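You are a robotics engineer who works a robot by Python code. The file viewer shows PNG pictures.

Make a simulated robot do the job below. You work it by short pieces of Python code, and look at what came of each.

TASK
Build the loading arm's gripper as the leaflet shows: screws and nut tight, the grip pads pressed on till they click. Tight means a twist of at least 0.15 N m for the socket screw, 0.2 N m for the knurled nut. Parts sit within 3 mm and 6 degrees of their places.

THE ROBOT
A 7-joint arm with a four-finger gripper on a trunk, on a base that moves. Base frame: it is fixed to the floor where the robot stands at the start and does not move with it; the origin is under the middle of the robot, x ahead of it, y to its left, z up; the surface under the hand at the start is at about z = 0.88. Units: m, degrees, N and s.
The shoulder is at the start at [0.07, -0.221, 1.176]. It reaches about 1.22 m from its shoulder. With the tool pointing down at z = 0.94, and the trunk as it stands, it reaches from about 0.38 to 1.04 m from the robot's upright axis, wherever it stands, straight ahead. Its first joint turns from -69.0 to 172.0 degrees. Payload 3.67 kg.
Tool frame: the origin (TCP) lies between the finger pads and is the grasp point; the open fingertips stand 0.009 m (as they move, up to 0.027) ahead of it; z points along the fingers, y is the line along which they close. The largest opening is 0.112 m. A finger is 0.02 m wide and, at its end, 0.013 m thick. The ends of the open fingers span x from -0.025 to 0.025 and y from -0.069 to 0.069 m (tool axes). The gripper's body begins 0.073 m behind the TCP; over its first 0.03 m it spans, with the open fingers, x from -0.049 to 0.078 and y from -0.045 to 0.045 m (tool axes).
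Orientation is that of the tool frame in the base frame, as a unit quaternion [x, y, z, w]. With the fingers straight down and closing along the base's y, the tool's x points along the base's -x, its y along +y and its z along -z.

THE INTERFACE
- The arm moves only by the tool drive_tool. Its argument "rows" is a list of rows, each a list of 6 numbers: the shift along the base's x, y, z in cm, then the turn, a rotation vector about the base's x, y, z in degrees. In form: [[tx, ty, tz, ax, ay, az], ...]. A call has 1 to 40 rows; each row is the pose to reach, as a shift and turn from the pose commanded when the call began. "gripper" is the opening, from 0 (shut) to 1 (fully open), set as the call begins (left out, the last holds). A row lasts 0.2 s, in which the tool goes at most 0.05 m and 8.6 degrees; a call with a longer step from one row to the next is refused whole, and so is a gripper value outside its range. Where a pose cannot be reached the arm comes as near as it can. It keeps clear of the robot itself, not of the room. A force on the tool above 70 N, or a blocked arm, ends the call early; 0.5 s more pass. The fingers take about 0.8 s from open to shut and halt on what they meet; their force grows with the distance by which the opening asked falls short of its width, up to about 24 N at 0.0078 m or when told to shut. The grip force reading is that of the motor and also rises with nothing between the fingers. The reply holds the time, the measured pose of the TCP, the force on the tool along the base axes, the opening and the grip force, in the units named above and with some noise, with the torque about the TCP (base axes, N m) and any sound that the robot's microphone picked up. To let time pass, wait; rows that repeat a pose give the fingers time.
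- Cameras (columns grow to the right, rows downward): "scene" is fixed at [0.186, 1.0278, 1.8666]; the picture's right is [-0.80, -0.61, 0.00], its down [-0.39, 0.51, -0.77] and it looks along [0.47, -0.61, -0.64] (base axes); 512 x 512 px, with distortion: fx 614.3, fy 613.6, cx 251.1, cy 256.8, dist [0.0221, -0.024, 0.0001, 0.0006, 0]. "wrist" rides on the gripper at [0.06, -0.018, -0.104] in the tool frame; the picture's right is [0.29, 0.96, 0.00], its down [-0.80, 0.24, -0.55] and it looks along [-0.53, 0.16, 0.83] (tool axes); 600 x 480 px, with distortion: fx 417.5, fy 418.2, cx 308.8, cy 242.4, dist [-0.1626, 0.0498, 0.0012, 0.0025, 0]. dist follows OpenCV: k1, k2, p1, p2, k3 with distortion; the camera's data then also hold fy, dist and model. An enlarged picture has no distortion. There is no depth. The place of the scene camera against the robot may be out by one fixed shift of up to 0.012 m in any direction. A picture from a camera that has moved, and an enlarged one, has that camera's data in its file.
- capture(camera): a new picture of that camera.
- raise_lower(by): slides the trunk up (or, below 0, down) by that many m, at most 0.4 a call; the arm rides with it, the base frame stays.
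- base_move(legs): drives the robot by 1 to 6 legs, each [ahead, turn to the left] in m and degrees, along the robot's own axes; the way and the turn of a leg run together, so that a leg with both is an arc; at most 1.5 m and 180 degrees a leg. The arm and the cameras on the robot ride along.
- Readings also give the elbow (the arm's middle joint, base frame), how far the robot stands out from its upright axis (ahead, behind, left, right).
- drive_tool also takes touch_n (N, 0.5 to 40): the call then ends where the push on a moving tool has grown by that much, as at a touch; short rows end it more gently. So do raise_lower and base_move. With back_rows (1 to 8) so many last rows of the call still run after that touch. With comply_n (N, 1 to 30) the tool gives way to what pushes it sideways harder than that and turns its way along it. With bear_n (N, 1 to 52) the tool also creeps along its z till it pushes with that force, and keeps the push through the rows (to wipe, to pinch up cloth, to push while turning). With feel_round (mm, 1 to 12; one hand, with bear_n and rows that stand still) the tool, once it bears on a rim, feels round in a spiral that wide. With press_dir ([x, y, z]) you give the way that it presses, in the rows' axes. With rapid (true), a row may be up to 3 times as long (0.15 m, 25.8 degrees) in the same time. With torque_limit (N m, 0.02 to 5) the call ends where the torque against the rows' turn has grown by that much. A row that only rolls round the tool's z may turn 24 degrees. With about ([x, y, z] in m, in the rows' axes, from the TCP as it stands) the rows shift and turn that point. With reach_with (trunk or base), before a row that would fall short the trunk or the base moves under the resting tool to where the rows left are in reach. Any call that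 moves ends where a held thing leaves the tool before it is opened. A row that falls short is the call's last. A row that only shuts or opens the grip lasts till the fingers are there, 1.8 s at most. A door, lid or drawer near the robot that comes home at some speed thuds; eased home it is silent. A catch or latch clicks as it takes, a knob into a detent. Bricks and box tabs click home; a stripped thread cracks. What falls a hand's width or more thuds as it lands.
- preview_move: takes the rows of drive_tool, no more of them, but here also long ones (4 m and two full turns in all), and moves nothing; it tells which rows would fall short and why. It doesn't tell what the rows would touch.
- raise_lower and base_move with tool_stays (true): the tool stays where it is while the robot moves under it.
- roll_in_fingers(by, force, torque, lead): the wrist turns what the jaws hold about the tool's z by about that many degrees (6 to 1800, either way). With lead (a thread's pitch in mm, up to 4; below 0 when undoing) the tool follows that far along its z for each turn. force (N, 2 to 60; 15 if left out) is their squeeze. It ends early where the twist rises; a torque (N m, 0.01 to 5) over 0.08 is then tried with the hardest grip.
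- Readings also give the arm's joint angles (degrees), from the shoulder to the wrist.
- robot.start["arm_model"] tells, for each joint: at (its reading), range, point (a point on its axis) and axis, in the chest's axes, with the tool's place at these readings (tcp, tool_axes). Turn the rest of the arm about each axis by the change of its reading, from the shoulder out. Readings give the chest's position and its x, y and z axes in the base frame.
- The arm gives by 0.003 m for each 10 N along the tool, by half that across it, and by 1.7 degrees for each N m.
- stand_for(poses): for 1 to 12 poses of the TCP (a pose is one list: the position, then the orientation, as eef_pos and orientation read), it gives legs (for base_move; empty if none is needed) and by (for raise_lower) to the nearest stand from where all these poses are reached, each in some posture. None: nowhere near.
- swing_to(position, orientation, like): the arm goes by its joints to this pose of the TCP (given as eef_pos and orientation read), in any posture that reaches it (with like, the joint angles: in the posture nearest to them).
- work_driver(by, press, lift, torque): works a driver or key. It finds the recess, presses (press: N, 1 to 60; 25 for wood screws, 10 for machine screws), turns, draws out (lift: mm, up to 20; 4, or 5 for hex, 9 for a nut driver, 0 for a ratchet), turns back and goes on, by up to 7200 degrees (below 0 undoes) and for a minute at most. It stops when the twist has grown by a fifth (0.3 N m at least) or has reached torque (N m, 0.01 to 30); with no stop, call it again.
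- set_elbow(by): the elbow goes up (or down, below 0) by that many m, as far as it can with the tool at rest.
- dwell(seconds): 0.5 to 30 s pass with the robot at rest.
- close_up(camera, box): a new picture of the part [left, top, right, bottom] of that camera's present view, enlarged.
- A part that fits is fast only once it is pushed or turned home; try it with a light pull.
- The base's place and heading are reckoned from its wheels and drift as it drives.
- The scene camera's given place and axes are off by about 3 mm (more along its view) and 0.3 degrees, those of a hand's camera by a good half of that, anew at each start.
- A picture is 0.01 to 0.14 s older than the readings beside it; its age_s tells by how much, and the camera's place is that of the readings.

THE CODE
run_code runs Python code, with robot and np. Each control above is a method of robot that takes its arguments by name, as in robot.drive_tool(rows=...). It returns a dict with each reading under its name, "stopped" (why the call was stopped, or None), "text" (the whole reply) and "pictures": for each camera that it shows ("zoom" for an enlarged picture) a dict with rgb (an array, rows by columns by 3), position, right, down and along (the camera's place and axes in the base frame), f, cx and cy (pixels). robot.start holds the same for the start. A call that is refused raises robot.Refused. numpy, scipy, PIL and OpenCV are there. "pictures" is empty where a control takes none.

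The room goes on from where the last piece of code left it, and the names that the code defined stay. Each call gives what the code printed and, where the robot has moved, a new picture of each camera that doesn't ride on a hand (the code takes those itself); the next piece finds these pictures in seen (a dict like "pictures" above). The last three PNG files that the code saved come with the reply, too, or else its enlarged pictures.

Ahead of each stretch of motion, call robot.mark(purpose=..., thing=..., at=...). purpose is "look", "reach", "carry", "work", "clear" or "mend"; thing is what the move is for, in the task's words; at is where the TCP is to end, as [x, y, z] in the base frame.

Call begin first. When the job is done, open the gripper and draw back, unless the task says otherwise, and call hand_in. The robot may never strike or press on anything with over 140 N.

Request:
begin()

```text
The code runs in /workdir/runs/start0.
t: 0.0
eef_pos: [0.6318, 0.0775, 1.2713]
orientation: [0.0, 1.0, 0.0, 0.0]
force: [1.1, 0.3, 0.1]
wrist_torque: [0.0, -0.02, 0.01]
opening: 0.1118
grip_force: 0.0
joint angles: [165.5, -8.8, 26.1, 98.3, 1.5, -64.9, 26.8]
elbow: [0.2316, -0.1246, 1.6638]
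trunk travel left (down, up): [-0.624, 0.216]
robot x, y, heading: [-0.0012, -0.0006, -0.0]
stands out: [0.695, 0.28, 0.3, 0.3]
chest position: [0.0014, -0.0015, 1.1751]
chest axes: [[1.0, 0.0, -0.0001], [0.0, 1.0, 0.0001], [0.0001, -0.0001, 1.0]]
at 0 s; pictures: scene
```

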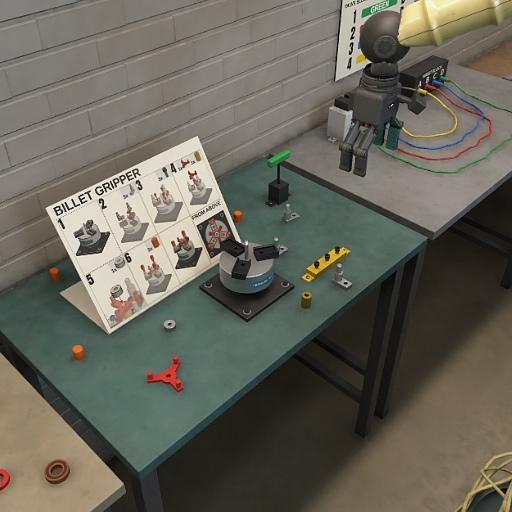

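```python
from PIL import Image
def save(p,name): Image.fromarray(p['rgb']).save(name)
r=robot.close_up(camera='scene',box=[40,130,240,330])
print(r['text']); print(r['pictures']['zoom']['rgb'].shape)
save(r['pictures']['zoom'],'a.png')
r=robot.close_up(camera='scene',box=[190,140,370,320])
save(r['pictures']['zoom'],'b.png')
r=robot.capture(camera='wrist')
save(r['pictures']['wrist'],'c.png')
print(robot.start.keys())
print(robot.start['arm_model'])
```

```text
2.56 times; it has an f, cx and cy of its own
(512, 512, 3)
dict_keys(['stopped', 'text', 't', 'eef_pos', 'orientation', 'force', 'wrist_torque', 'opening', 'grip_force', 'joint angles', 'elbow', 'trunk travel left (down, up)', 'robot x, y, heading', 'stands out', 'chest position', 'chest axes', 'pictures', 'arm_model'])
{'at': [165.5, -8.82, 26.1, 98.25, 1.47, -64.89, 26.8], 'range': [[-66.0, 170.0], [-23.0, 147.0], [-147.0, 147.0], [2.0, 144.0], [-164.0, 164.0], [-115.0, 115.0], [-172.0, 172.0]], 'point': [[0.0698, -0.136, 0.0001], [0.0698, -0.2213, 0.0001], [0.1084, -0.1974, 0.1494], [0.2296, -0.1256, 0.487], [0.3672, -0.0551, 0.4549], [0.631, 0.0782, 0.3164], [0.631, 0.0781, 0.2614]], 'axis': [[0.0, -1.0, 0.0001], [0.9682, 0.0, -0.2502], [0.2473, 0.1535, 0.9567], [-0.4604, 0.8874, -0.0234], [0.8082, 0.4082, -0.4244], [0.4509, -0.8926, 0.0002], [0.0001, -0.0002, -1.0]], 'slides': [False, False, False, False, False, False, False], 'tcp': [0.631, 0.0781, 0.0949], 'tool_axes': [[-1.0, 0.0, -0.0001], [0.0, 1.0, -0.0002], [0.0001, -0.0002, -1.0]]}
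at 0 s; pictures: a.png, b.png, c.png
```

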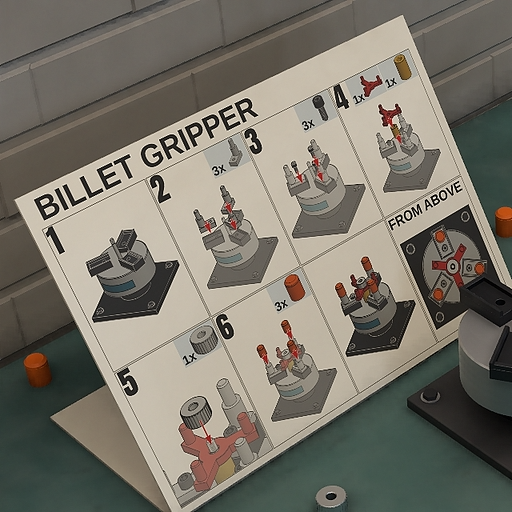

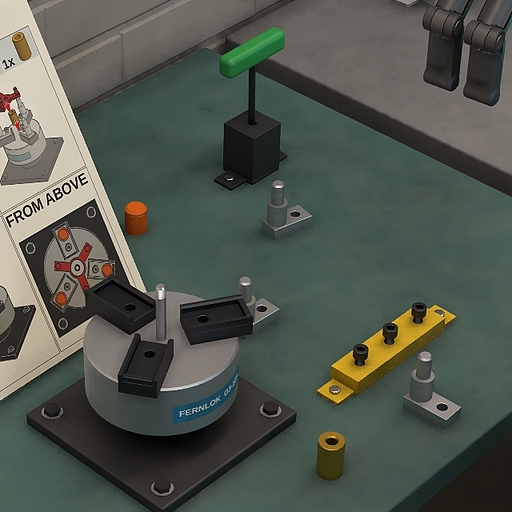

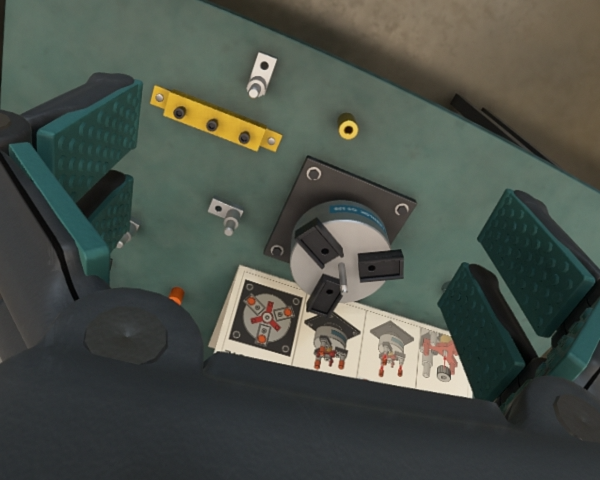

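```python
def zoom(cam,box,name):
    r=robot.close_up(camera=cam,box=box)
    p=r['pictures']['zoom']; save(p,name); return p
def zz(cam,box,name,s=2):
    r=robot.close_up(camera=cam,box=box)
    p=r['pictures']['zoom']; im=Image.fromarray(p['rgb']); im=im.resize((im.width*s,im.height*s),Image.LANCZOS); im.save(name); return p
zz('scene',[65,190,155,280],'a.png')
zz('scene',[130,145,220,235],'b.png')
zz('scene',[80,245,170,335],'c.png')
```

```text
at 0 s; pictures: a.png, b.png, c.png
```

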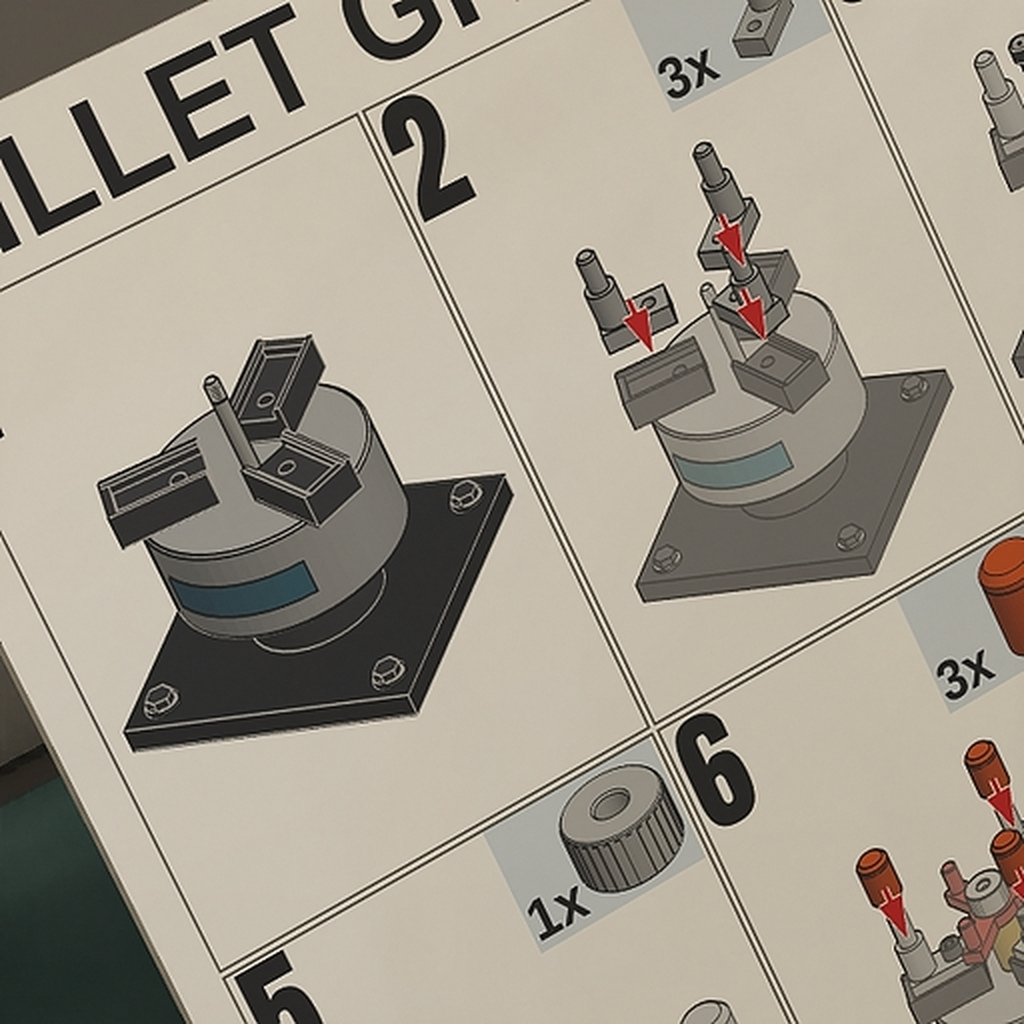

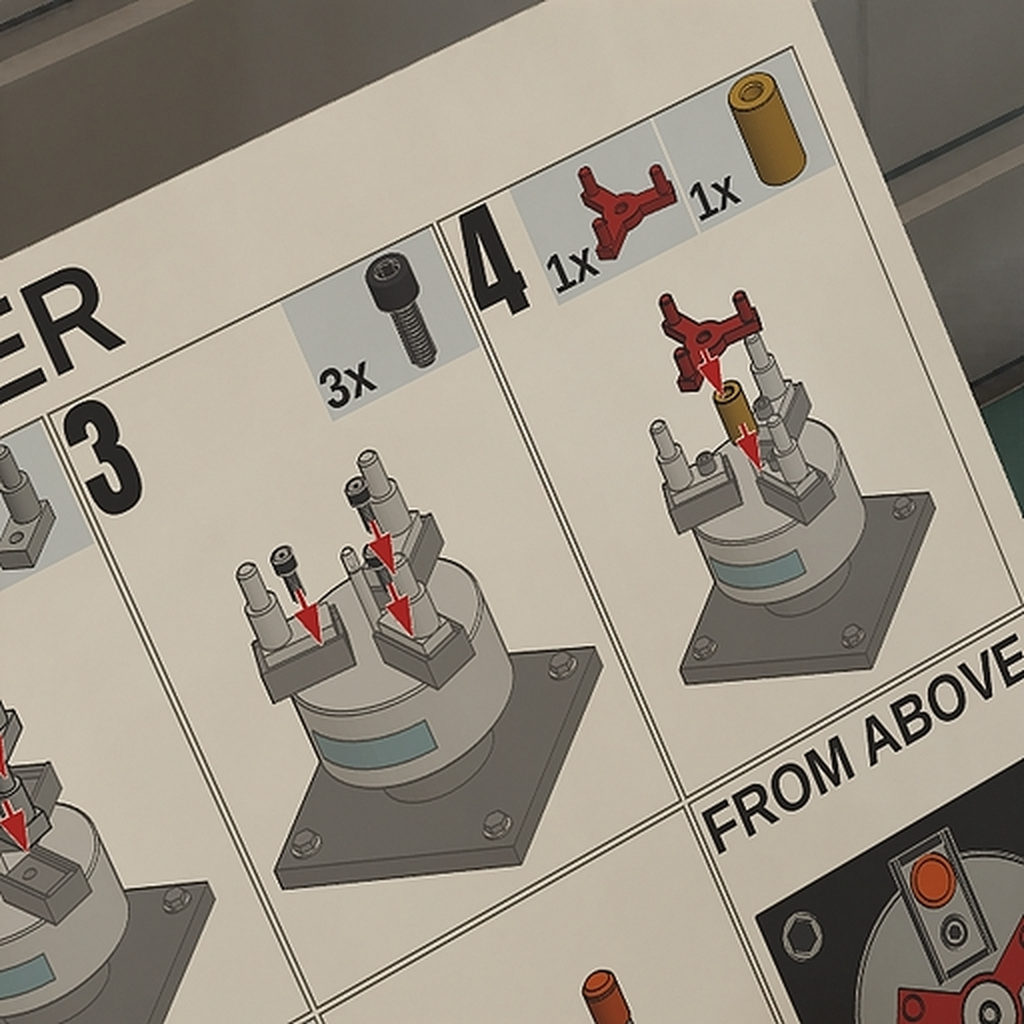

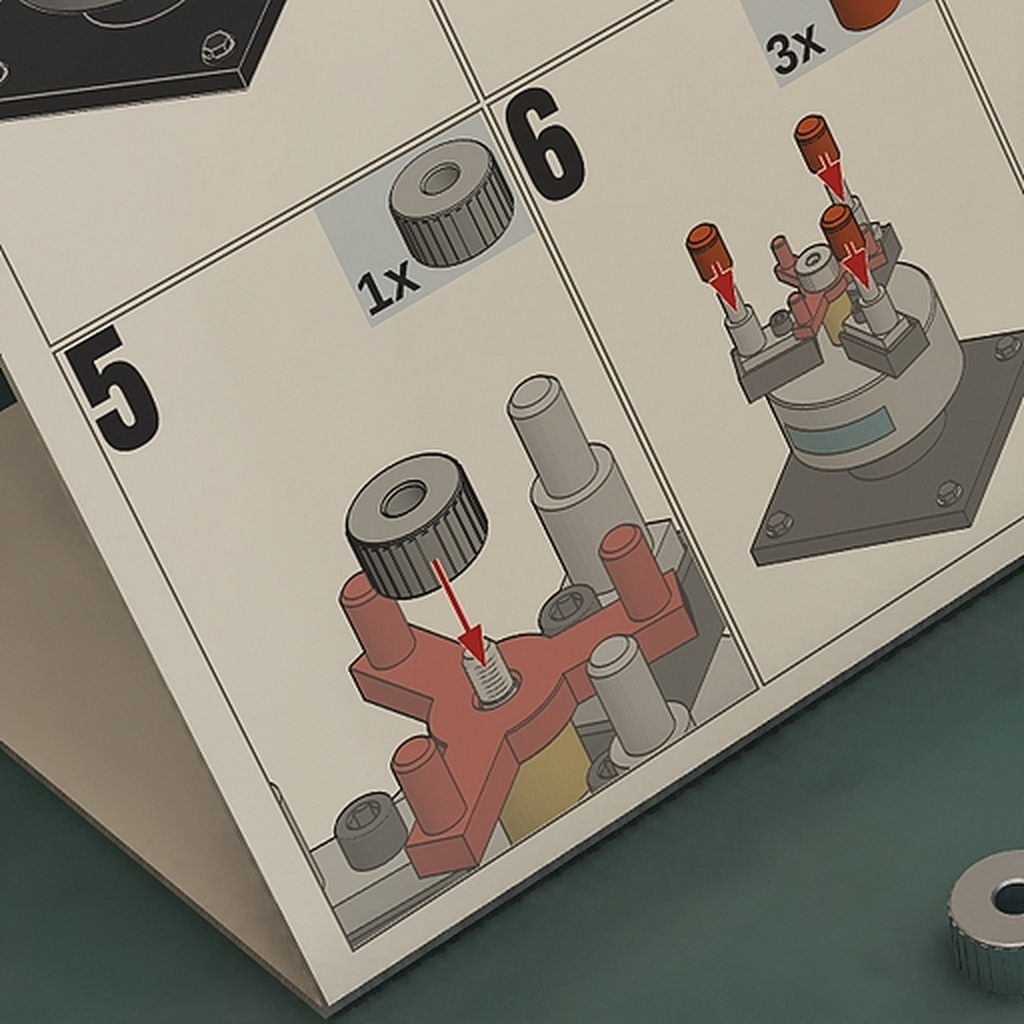

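```python
zz('scene',[160,195,245,280],'a.png')
zz('wrist',[215,260,335,356],'b.png')
zz('wrist',[255,150,425,320],'c.png')
```

```text
at 0 s; pictures: a.png, b.png, c.png
```

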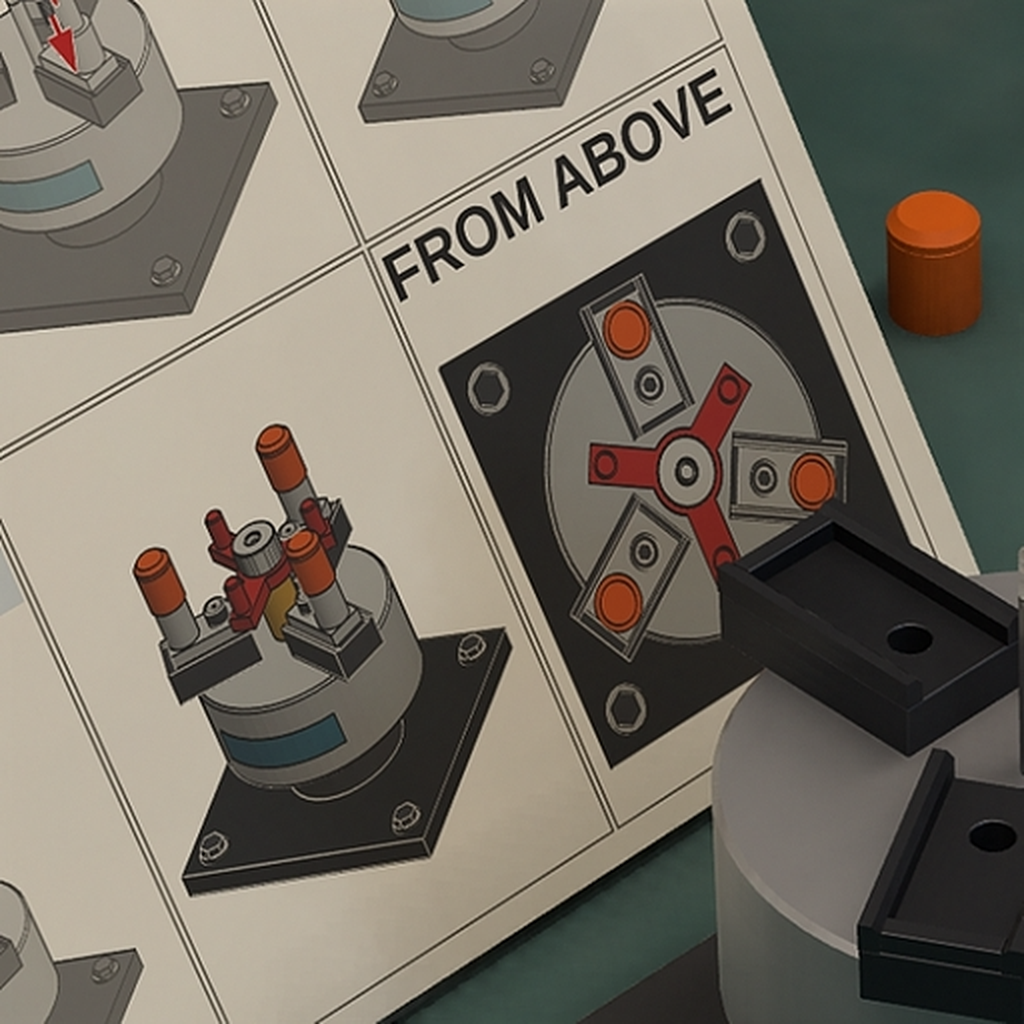

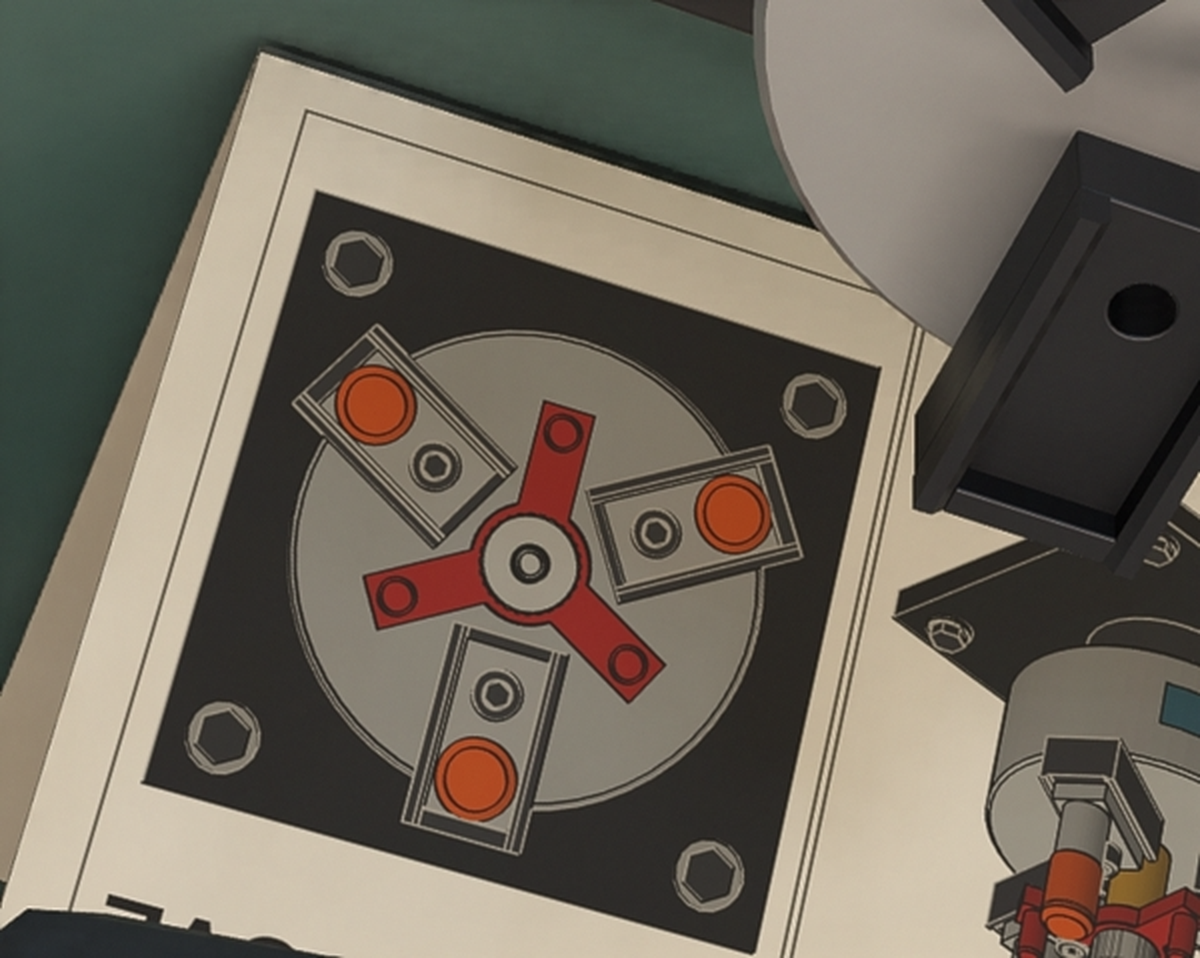

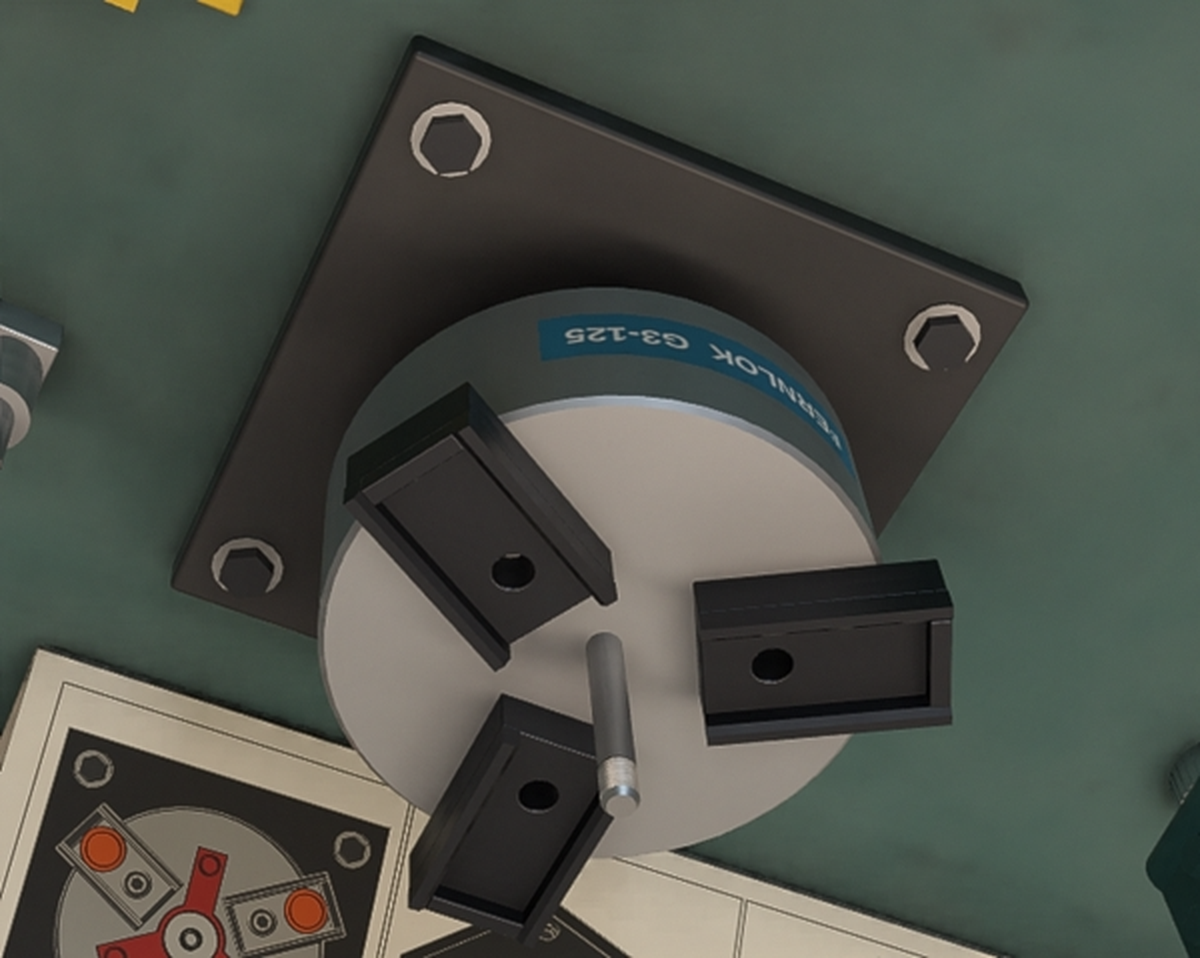

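```python
import cv2
from scipy.spatial.transform import Rotation as Rot
PIC={}
def Z(cam,box,key,name=None,s=2):
    r=robot.close_up(camera=cam,box=box)
    p=r['pictures']['zoom']; p['s']=s; p['cam']=cam
    PIC[key]=p
    if name:
        im=Image.fromarray(p['rgb']); im=im.resize((im.width*s,im.height*s),Image.LANCZOS); im.save(name)
    return p
p=Z('wrist',[140,40,300,168],'w_rack','a.png')
print({k:v for k,v in p.items() if k!='rgb'})
Z('scene',[280,230,365,315],'s_rack','b.png')
Z('scene',[228,140,313,225],'s_key','c.png')
print(robot.close_up(camera='wrist',box=[140,40,300,168]).keys())
```

```text
{'position': array([0.5718, 0.0593, 1.375 ]), 'right': array([-2.875e-01,  9.578e-01,  6.000e-04]), 'down': array([0.798 , 0.2392, 0.5532]), 'along': array([ 0.5296,  0.1595, -0.8331]), 'f': 1405.2, 'cx': 620.5, 'cy': 730.3, 'age_s': 0.016, 's': 2, 'cam': 'wrist'}
dict_keys(['stopped', 'text', '3.37 times; it has an f, cx and cy of its own', 'pictures'])
at 0 s; pictures: a.png, b.png, c.png
```

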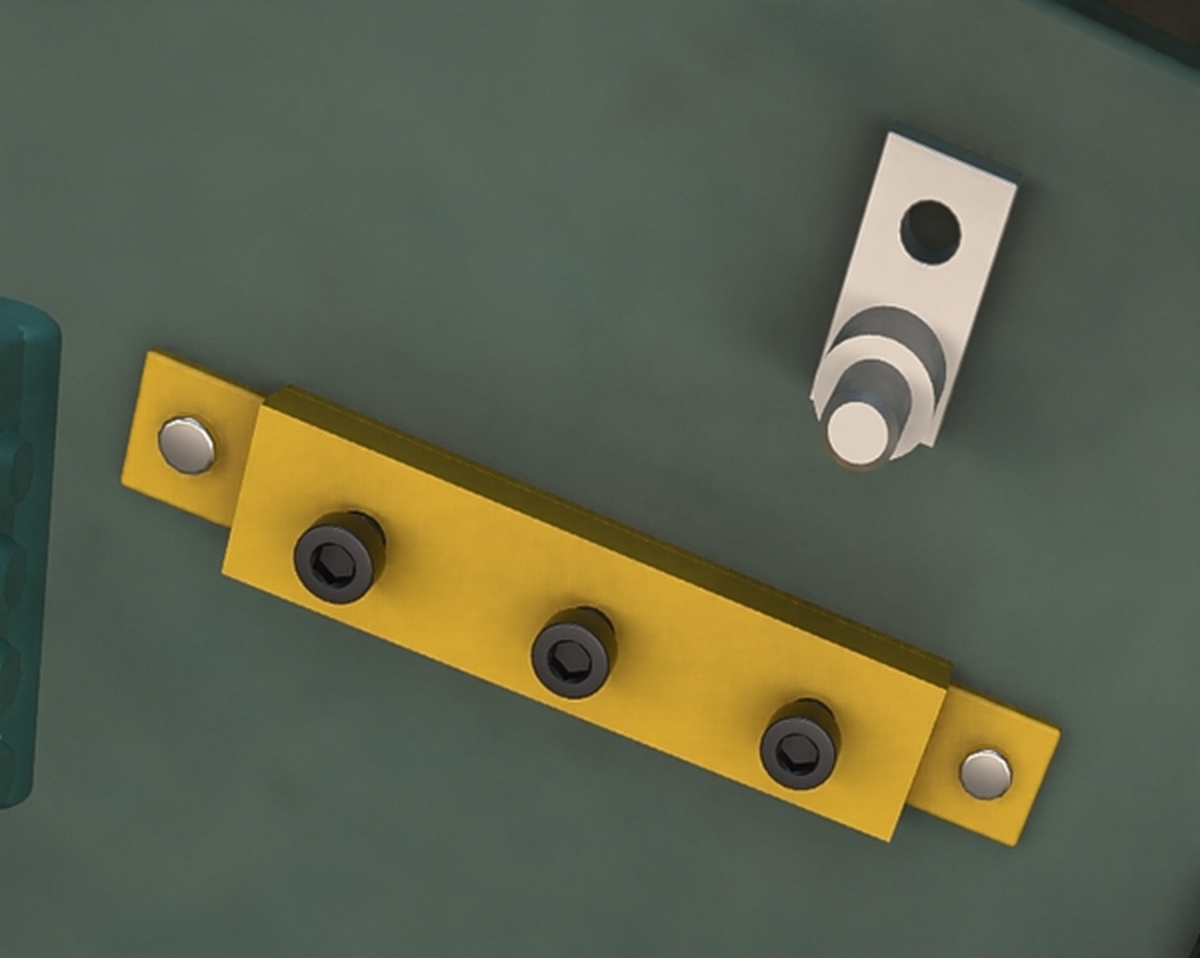

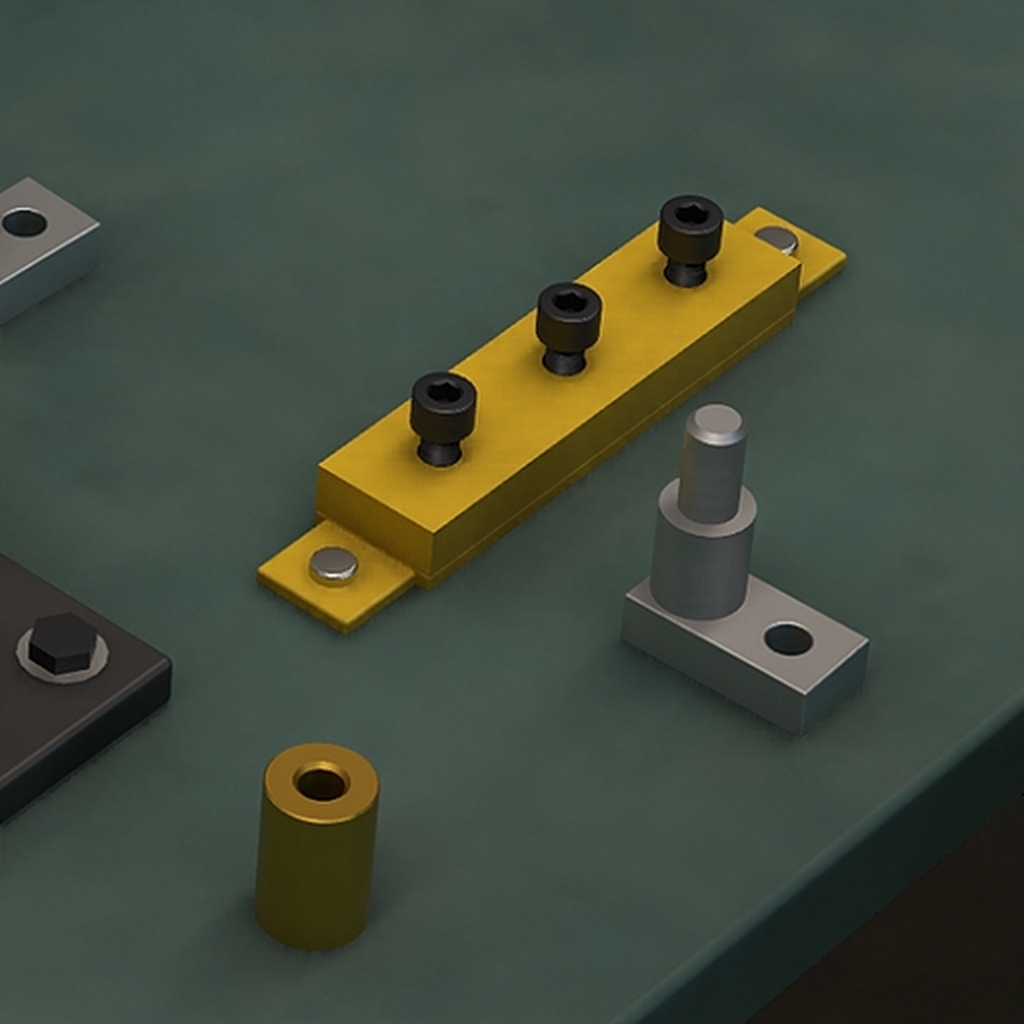

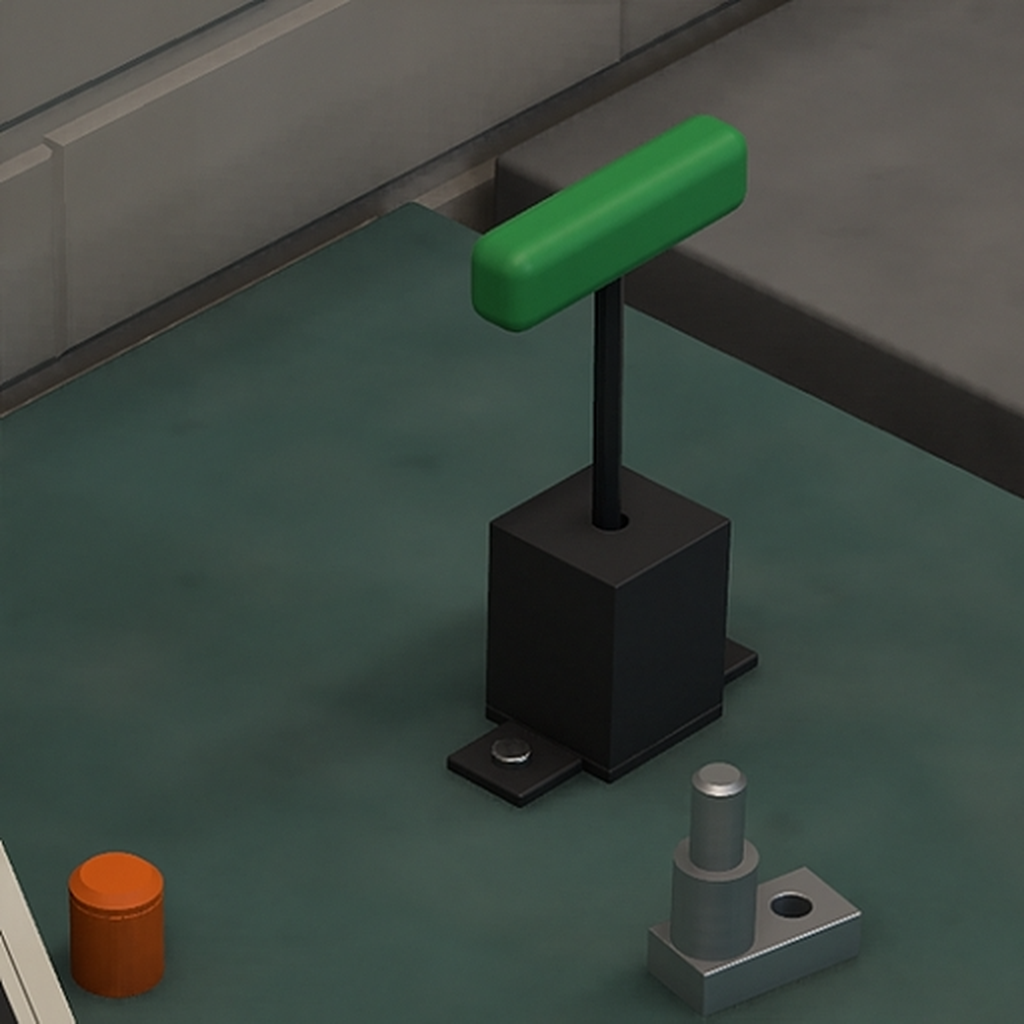

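```python
Z('scene',[205,225,295,315],'s_body','a.png')
Z('wrist',[280,205,410,325],'w_body','b.png')
Z('wrist',[105,180,265,308],'w_f','c.png')
```

```text
at 0 s; pictures: a.png, b.png, c.png
```

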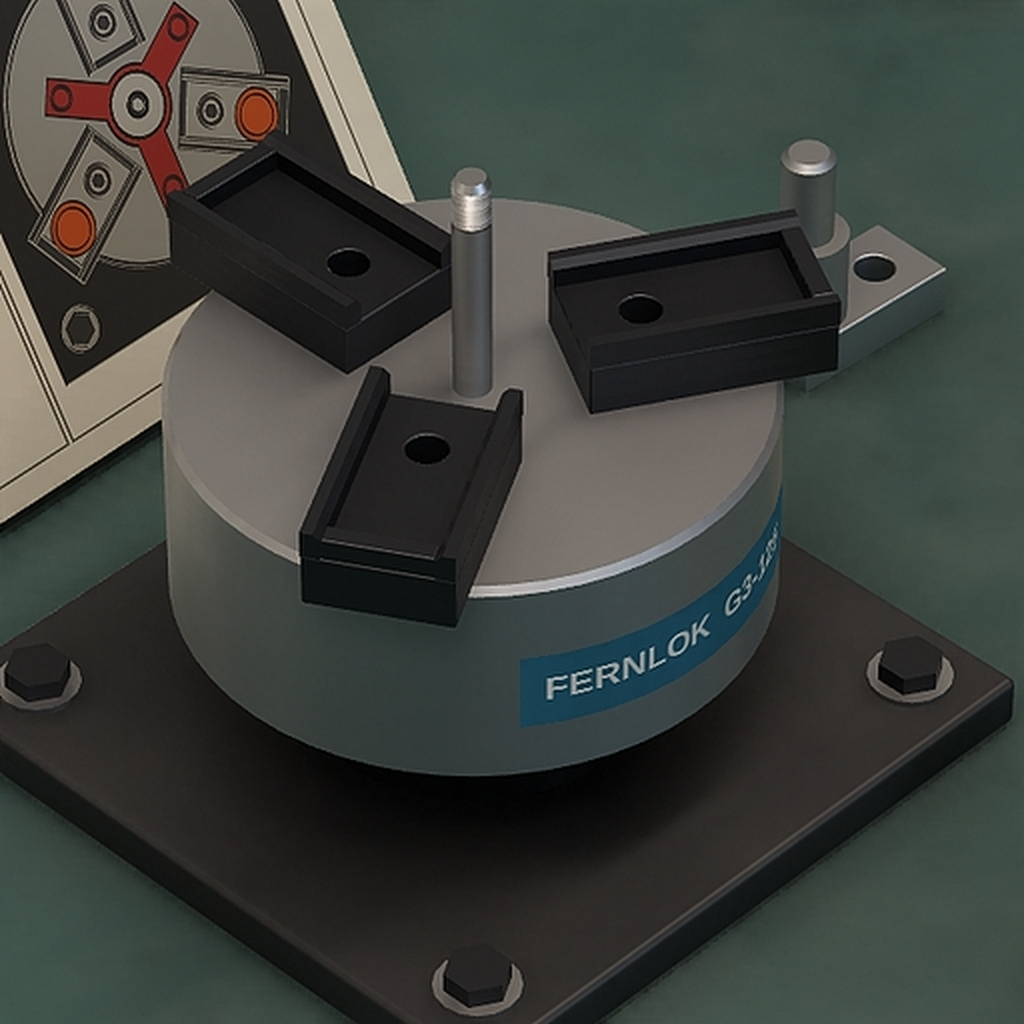

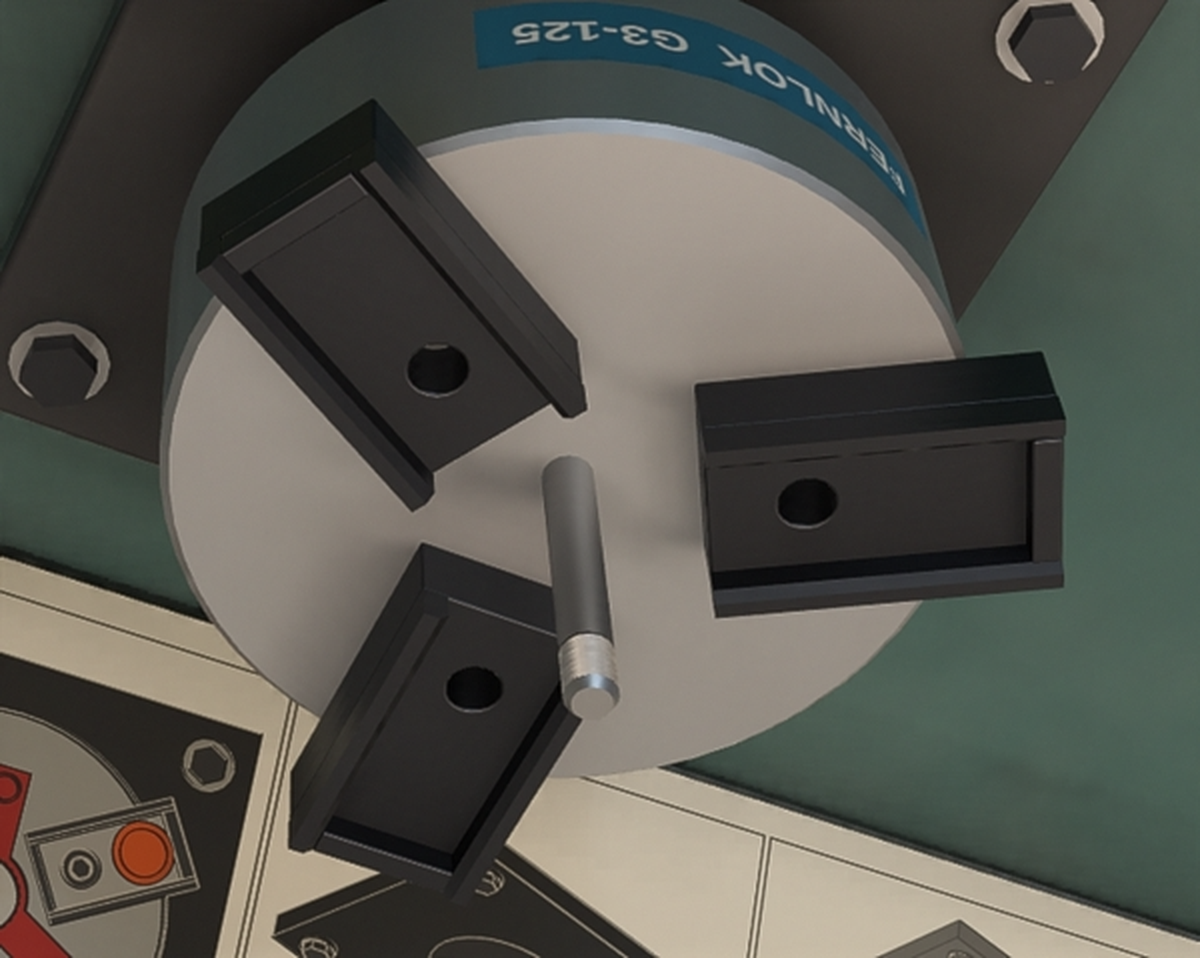

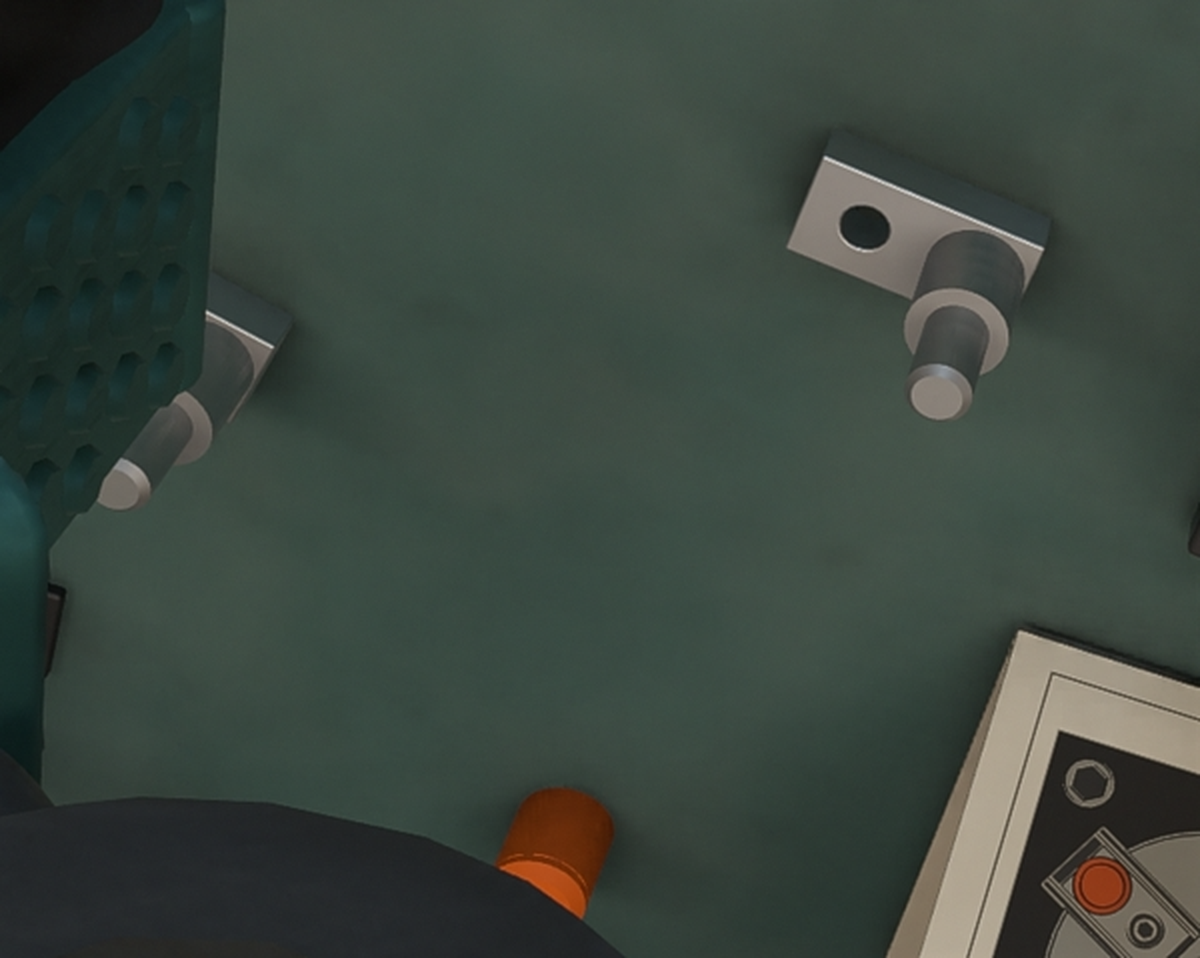

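```python
Z('scene',[122,312,207,397],'s_star','a.png')
Z('scene',[25,262,125,362],'s_pads','b.png')
Z('wrist',[295,100,425,230],'w_sl','c.png')
```

```text
at 0 s; pictures: a.png, b.png, c.png
```

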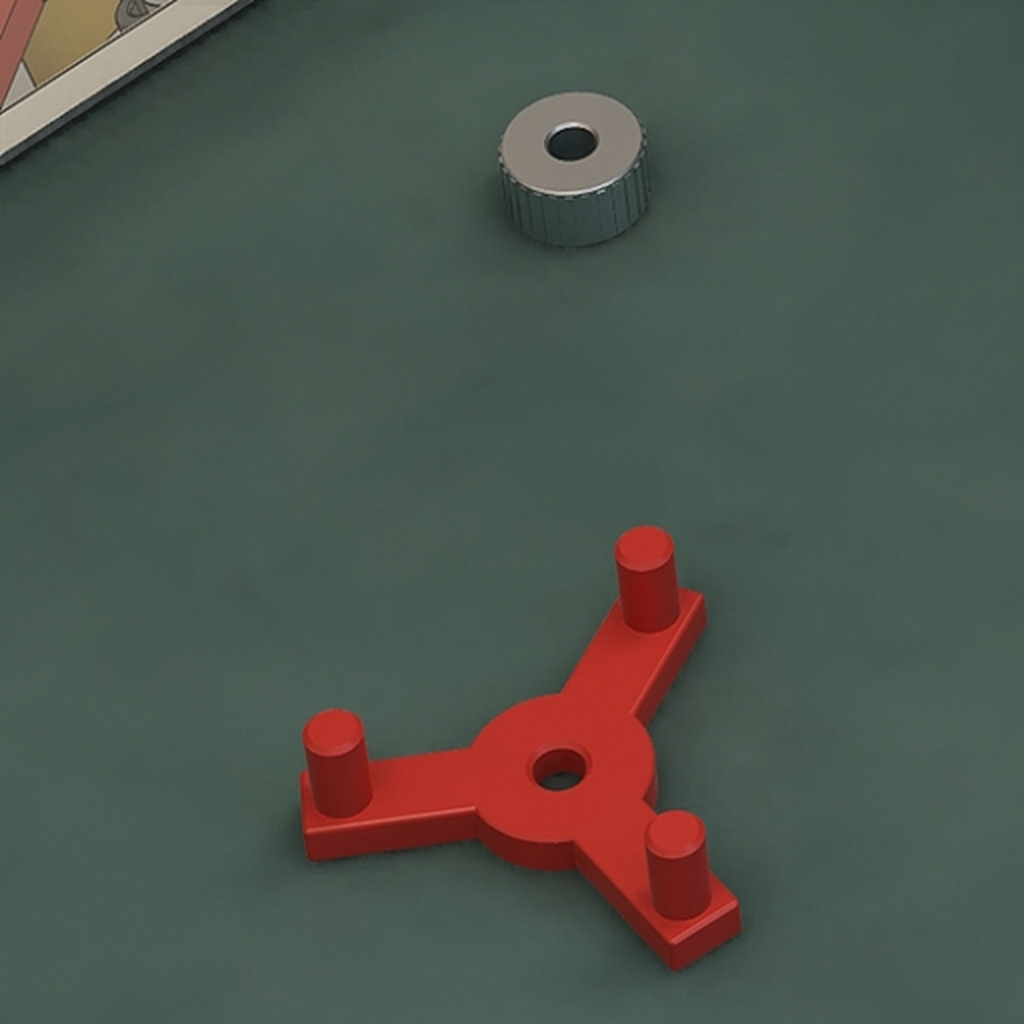

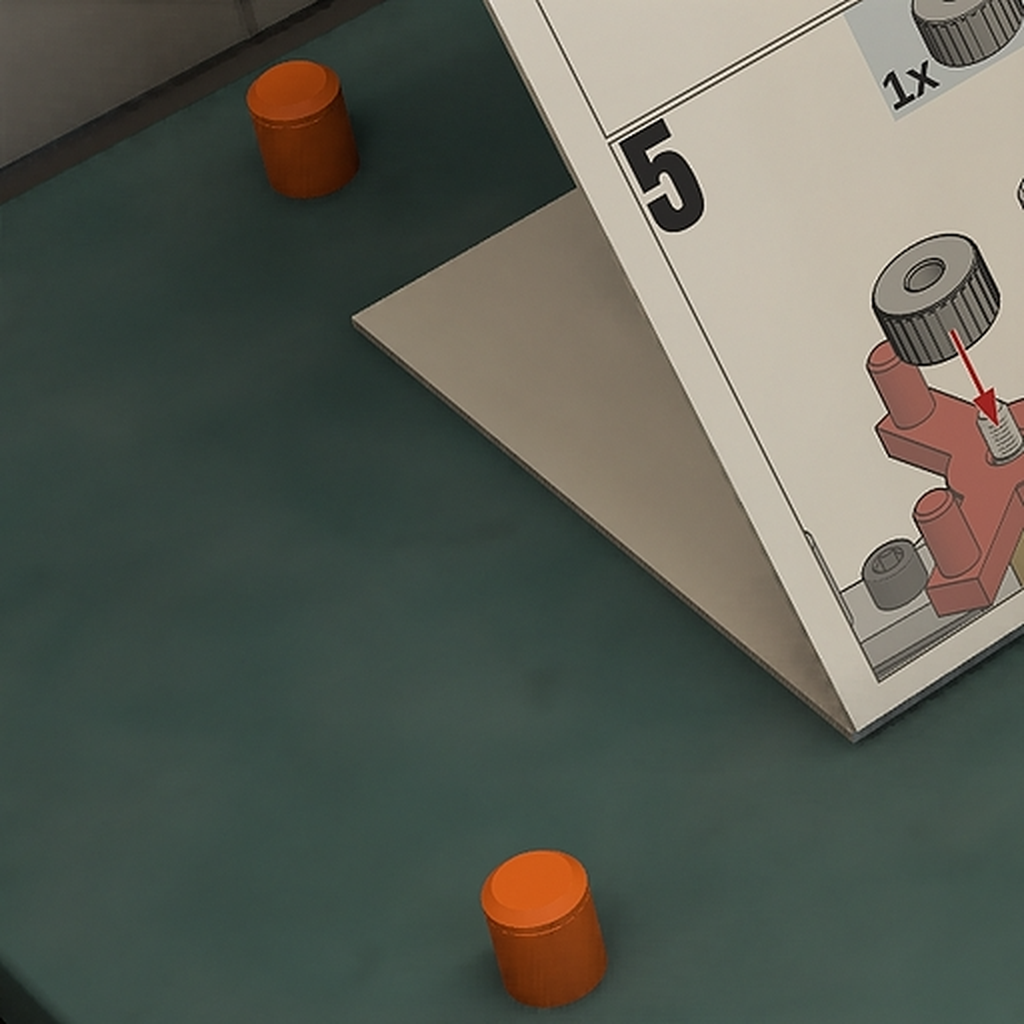

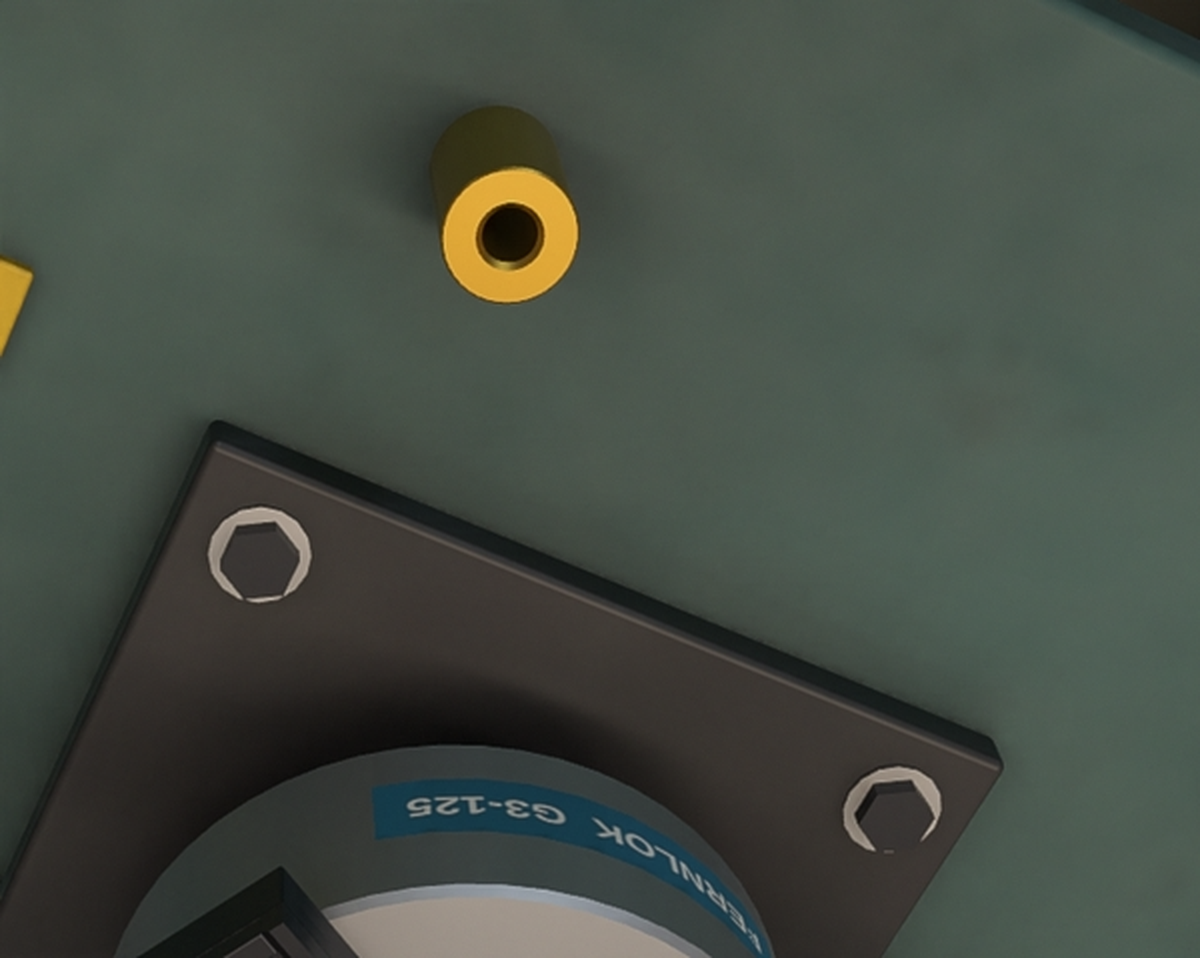

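```python
np.set_printoptions(precision=4,suppress=True,linewidth=160)
def ray(key,u,v):
    p=PIC[key] if isinstance(key,str) else key; s=p.get('s',1)
    u=(u+0.5)/s-0.5; v=(v+0.5)/s-0.5
    d=p['along']+p['right']*(u-p['cx'])/p['f']+p['down']*(v-p['cy'])/p['f']
    return np.array(p['position']),d/np.linalg.norm(d)
def tri(*obs):
    A=np.zeros((3,3));b=np.zeros(3);R=[]
    for o in obs:
        c,d=ray(*o);M=np.eye(3)-np.outer(d,d);A+=M;b+=M@c;R.append((c,M))
    x=np.linalg.solve(A,b)
    return x,np.array([np.linalg.norm(M@(x-c))*1000 for c,M in R])
def onz(key,u,v,z):
    c,d=ray(key,u,v);return c+d*(z-c[2])/d[2]
OBS={
'scr1':[('w_rack',333,565),('s_rack',692,214)],
'scr2':[('w_rack',571,660),('s_rack',570,301)],
'scr3':[('w_rack',798,752),('s_rack',445,392)],
'rb1':[('w_rack',186,447),('s_rack',775,238)],
'rb2':[('w_rack',985,776),('s_rack',334,562)],
'fAtop':[('w_rack',858,433),('s_rack',716,420)],
'fAhole':[('w_rack',930,232),('s_rack',789,639)],
'sleeve':[('w_sl',510,235),('s_rack',321,781)],
'stud':[('w_body',592,702),('s_body',471,178)],
'hR':[('w_body',438,369),('s_body',640,308)],
'hL':[('w_body',807,502),('s_body',427,448)],
'hF':[('w_body',474,689),('s_body',348,262)],
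'fBtop':[('w_f',937,397),('s_body',809,153)],
'fBhole':[('w_f',865,227),('s_body',875,267)],
'fCtop':[('w_f',120,489),('s_key',719,776)],
}
for k,o in OBS.items(): print(k,*tri(*o))
print(PIC['s_rack']['position'],PIC['s_rack']['right'],PIC['s_rack']['down'],PIC['s_rack']['along'])
```

```text
scr1 [ 0.7367 -0.0443  0.9148] [2.7456 2.7456]
scr2 [ 0.7413 -0.0048  0.9152] [2.4533 2.4533]
scr3 [0.7461 0.0343 0.9148] [2.3392 2.3392]
rb1 [ 0.733  -0.0757  0.8899] [2.8702 2.8702]
rb2 [0.7504 0.0657 0.8894] [2.5329 2.5329]
fAtop [0.6863 0.0339 0.9378] [2.4479 2.4479]
fAhole [0.6643 0.0356 0.8937] [2.6818 2.6818]
sleeve [0.7024 0.1456 0.9161] [2.0467 2.0467]
stud [0.844  0.182  1.0273] [1.3251 1.3251]
hR [0.8231 0.1544 0.987 ] [1.4456 1.4456]
hL [0.8306 0.2139 0.9866] [1.3407 1.3407]
hF [0.8785 0.1781 0.987 ] [1.314 1.314]
fBtop [0.8604 0.0425 0.9399] [2.0245 2.0245]
fBhole [0.8564 0.0212 0.8965] [2.1663 2.1663]
fCtop [ 0.9186 -0.0916  0.9429] [2.0248 2.0248]
[0.186  1.0278 1.8666] [-0.7958 -0.6056  0.    ] [-0.3863  0.5075 -0.7702] [ 0.4665 -0.6129 -0.6378]
at 0 s; pictures: none, as the robot has not moved
```

```python
Z('scene',[325,85,425,185],'s_hand','a.png')
Z('wrist',[0,50,250,300],'w_fl','b.png')
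Z('wrist',[400,170,600,420],'w_fr','c.png')
```

```text
at 0 s; pictures: a.png, b.png, c.png
```

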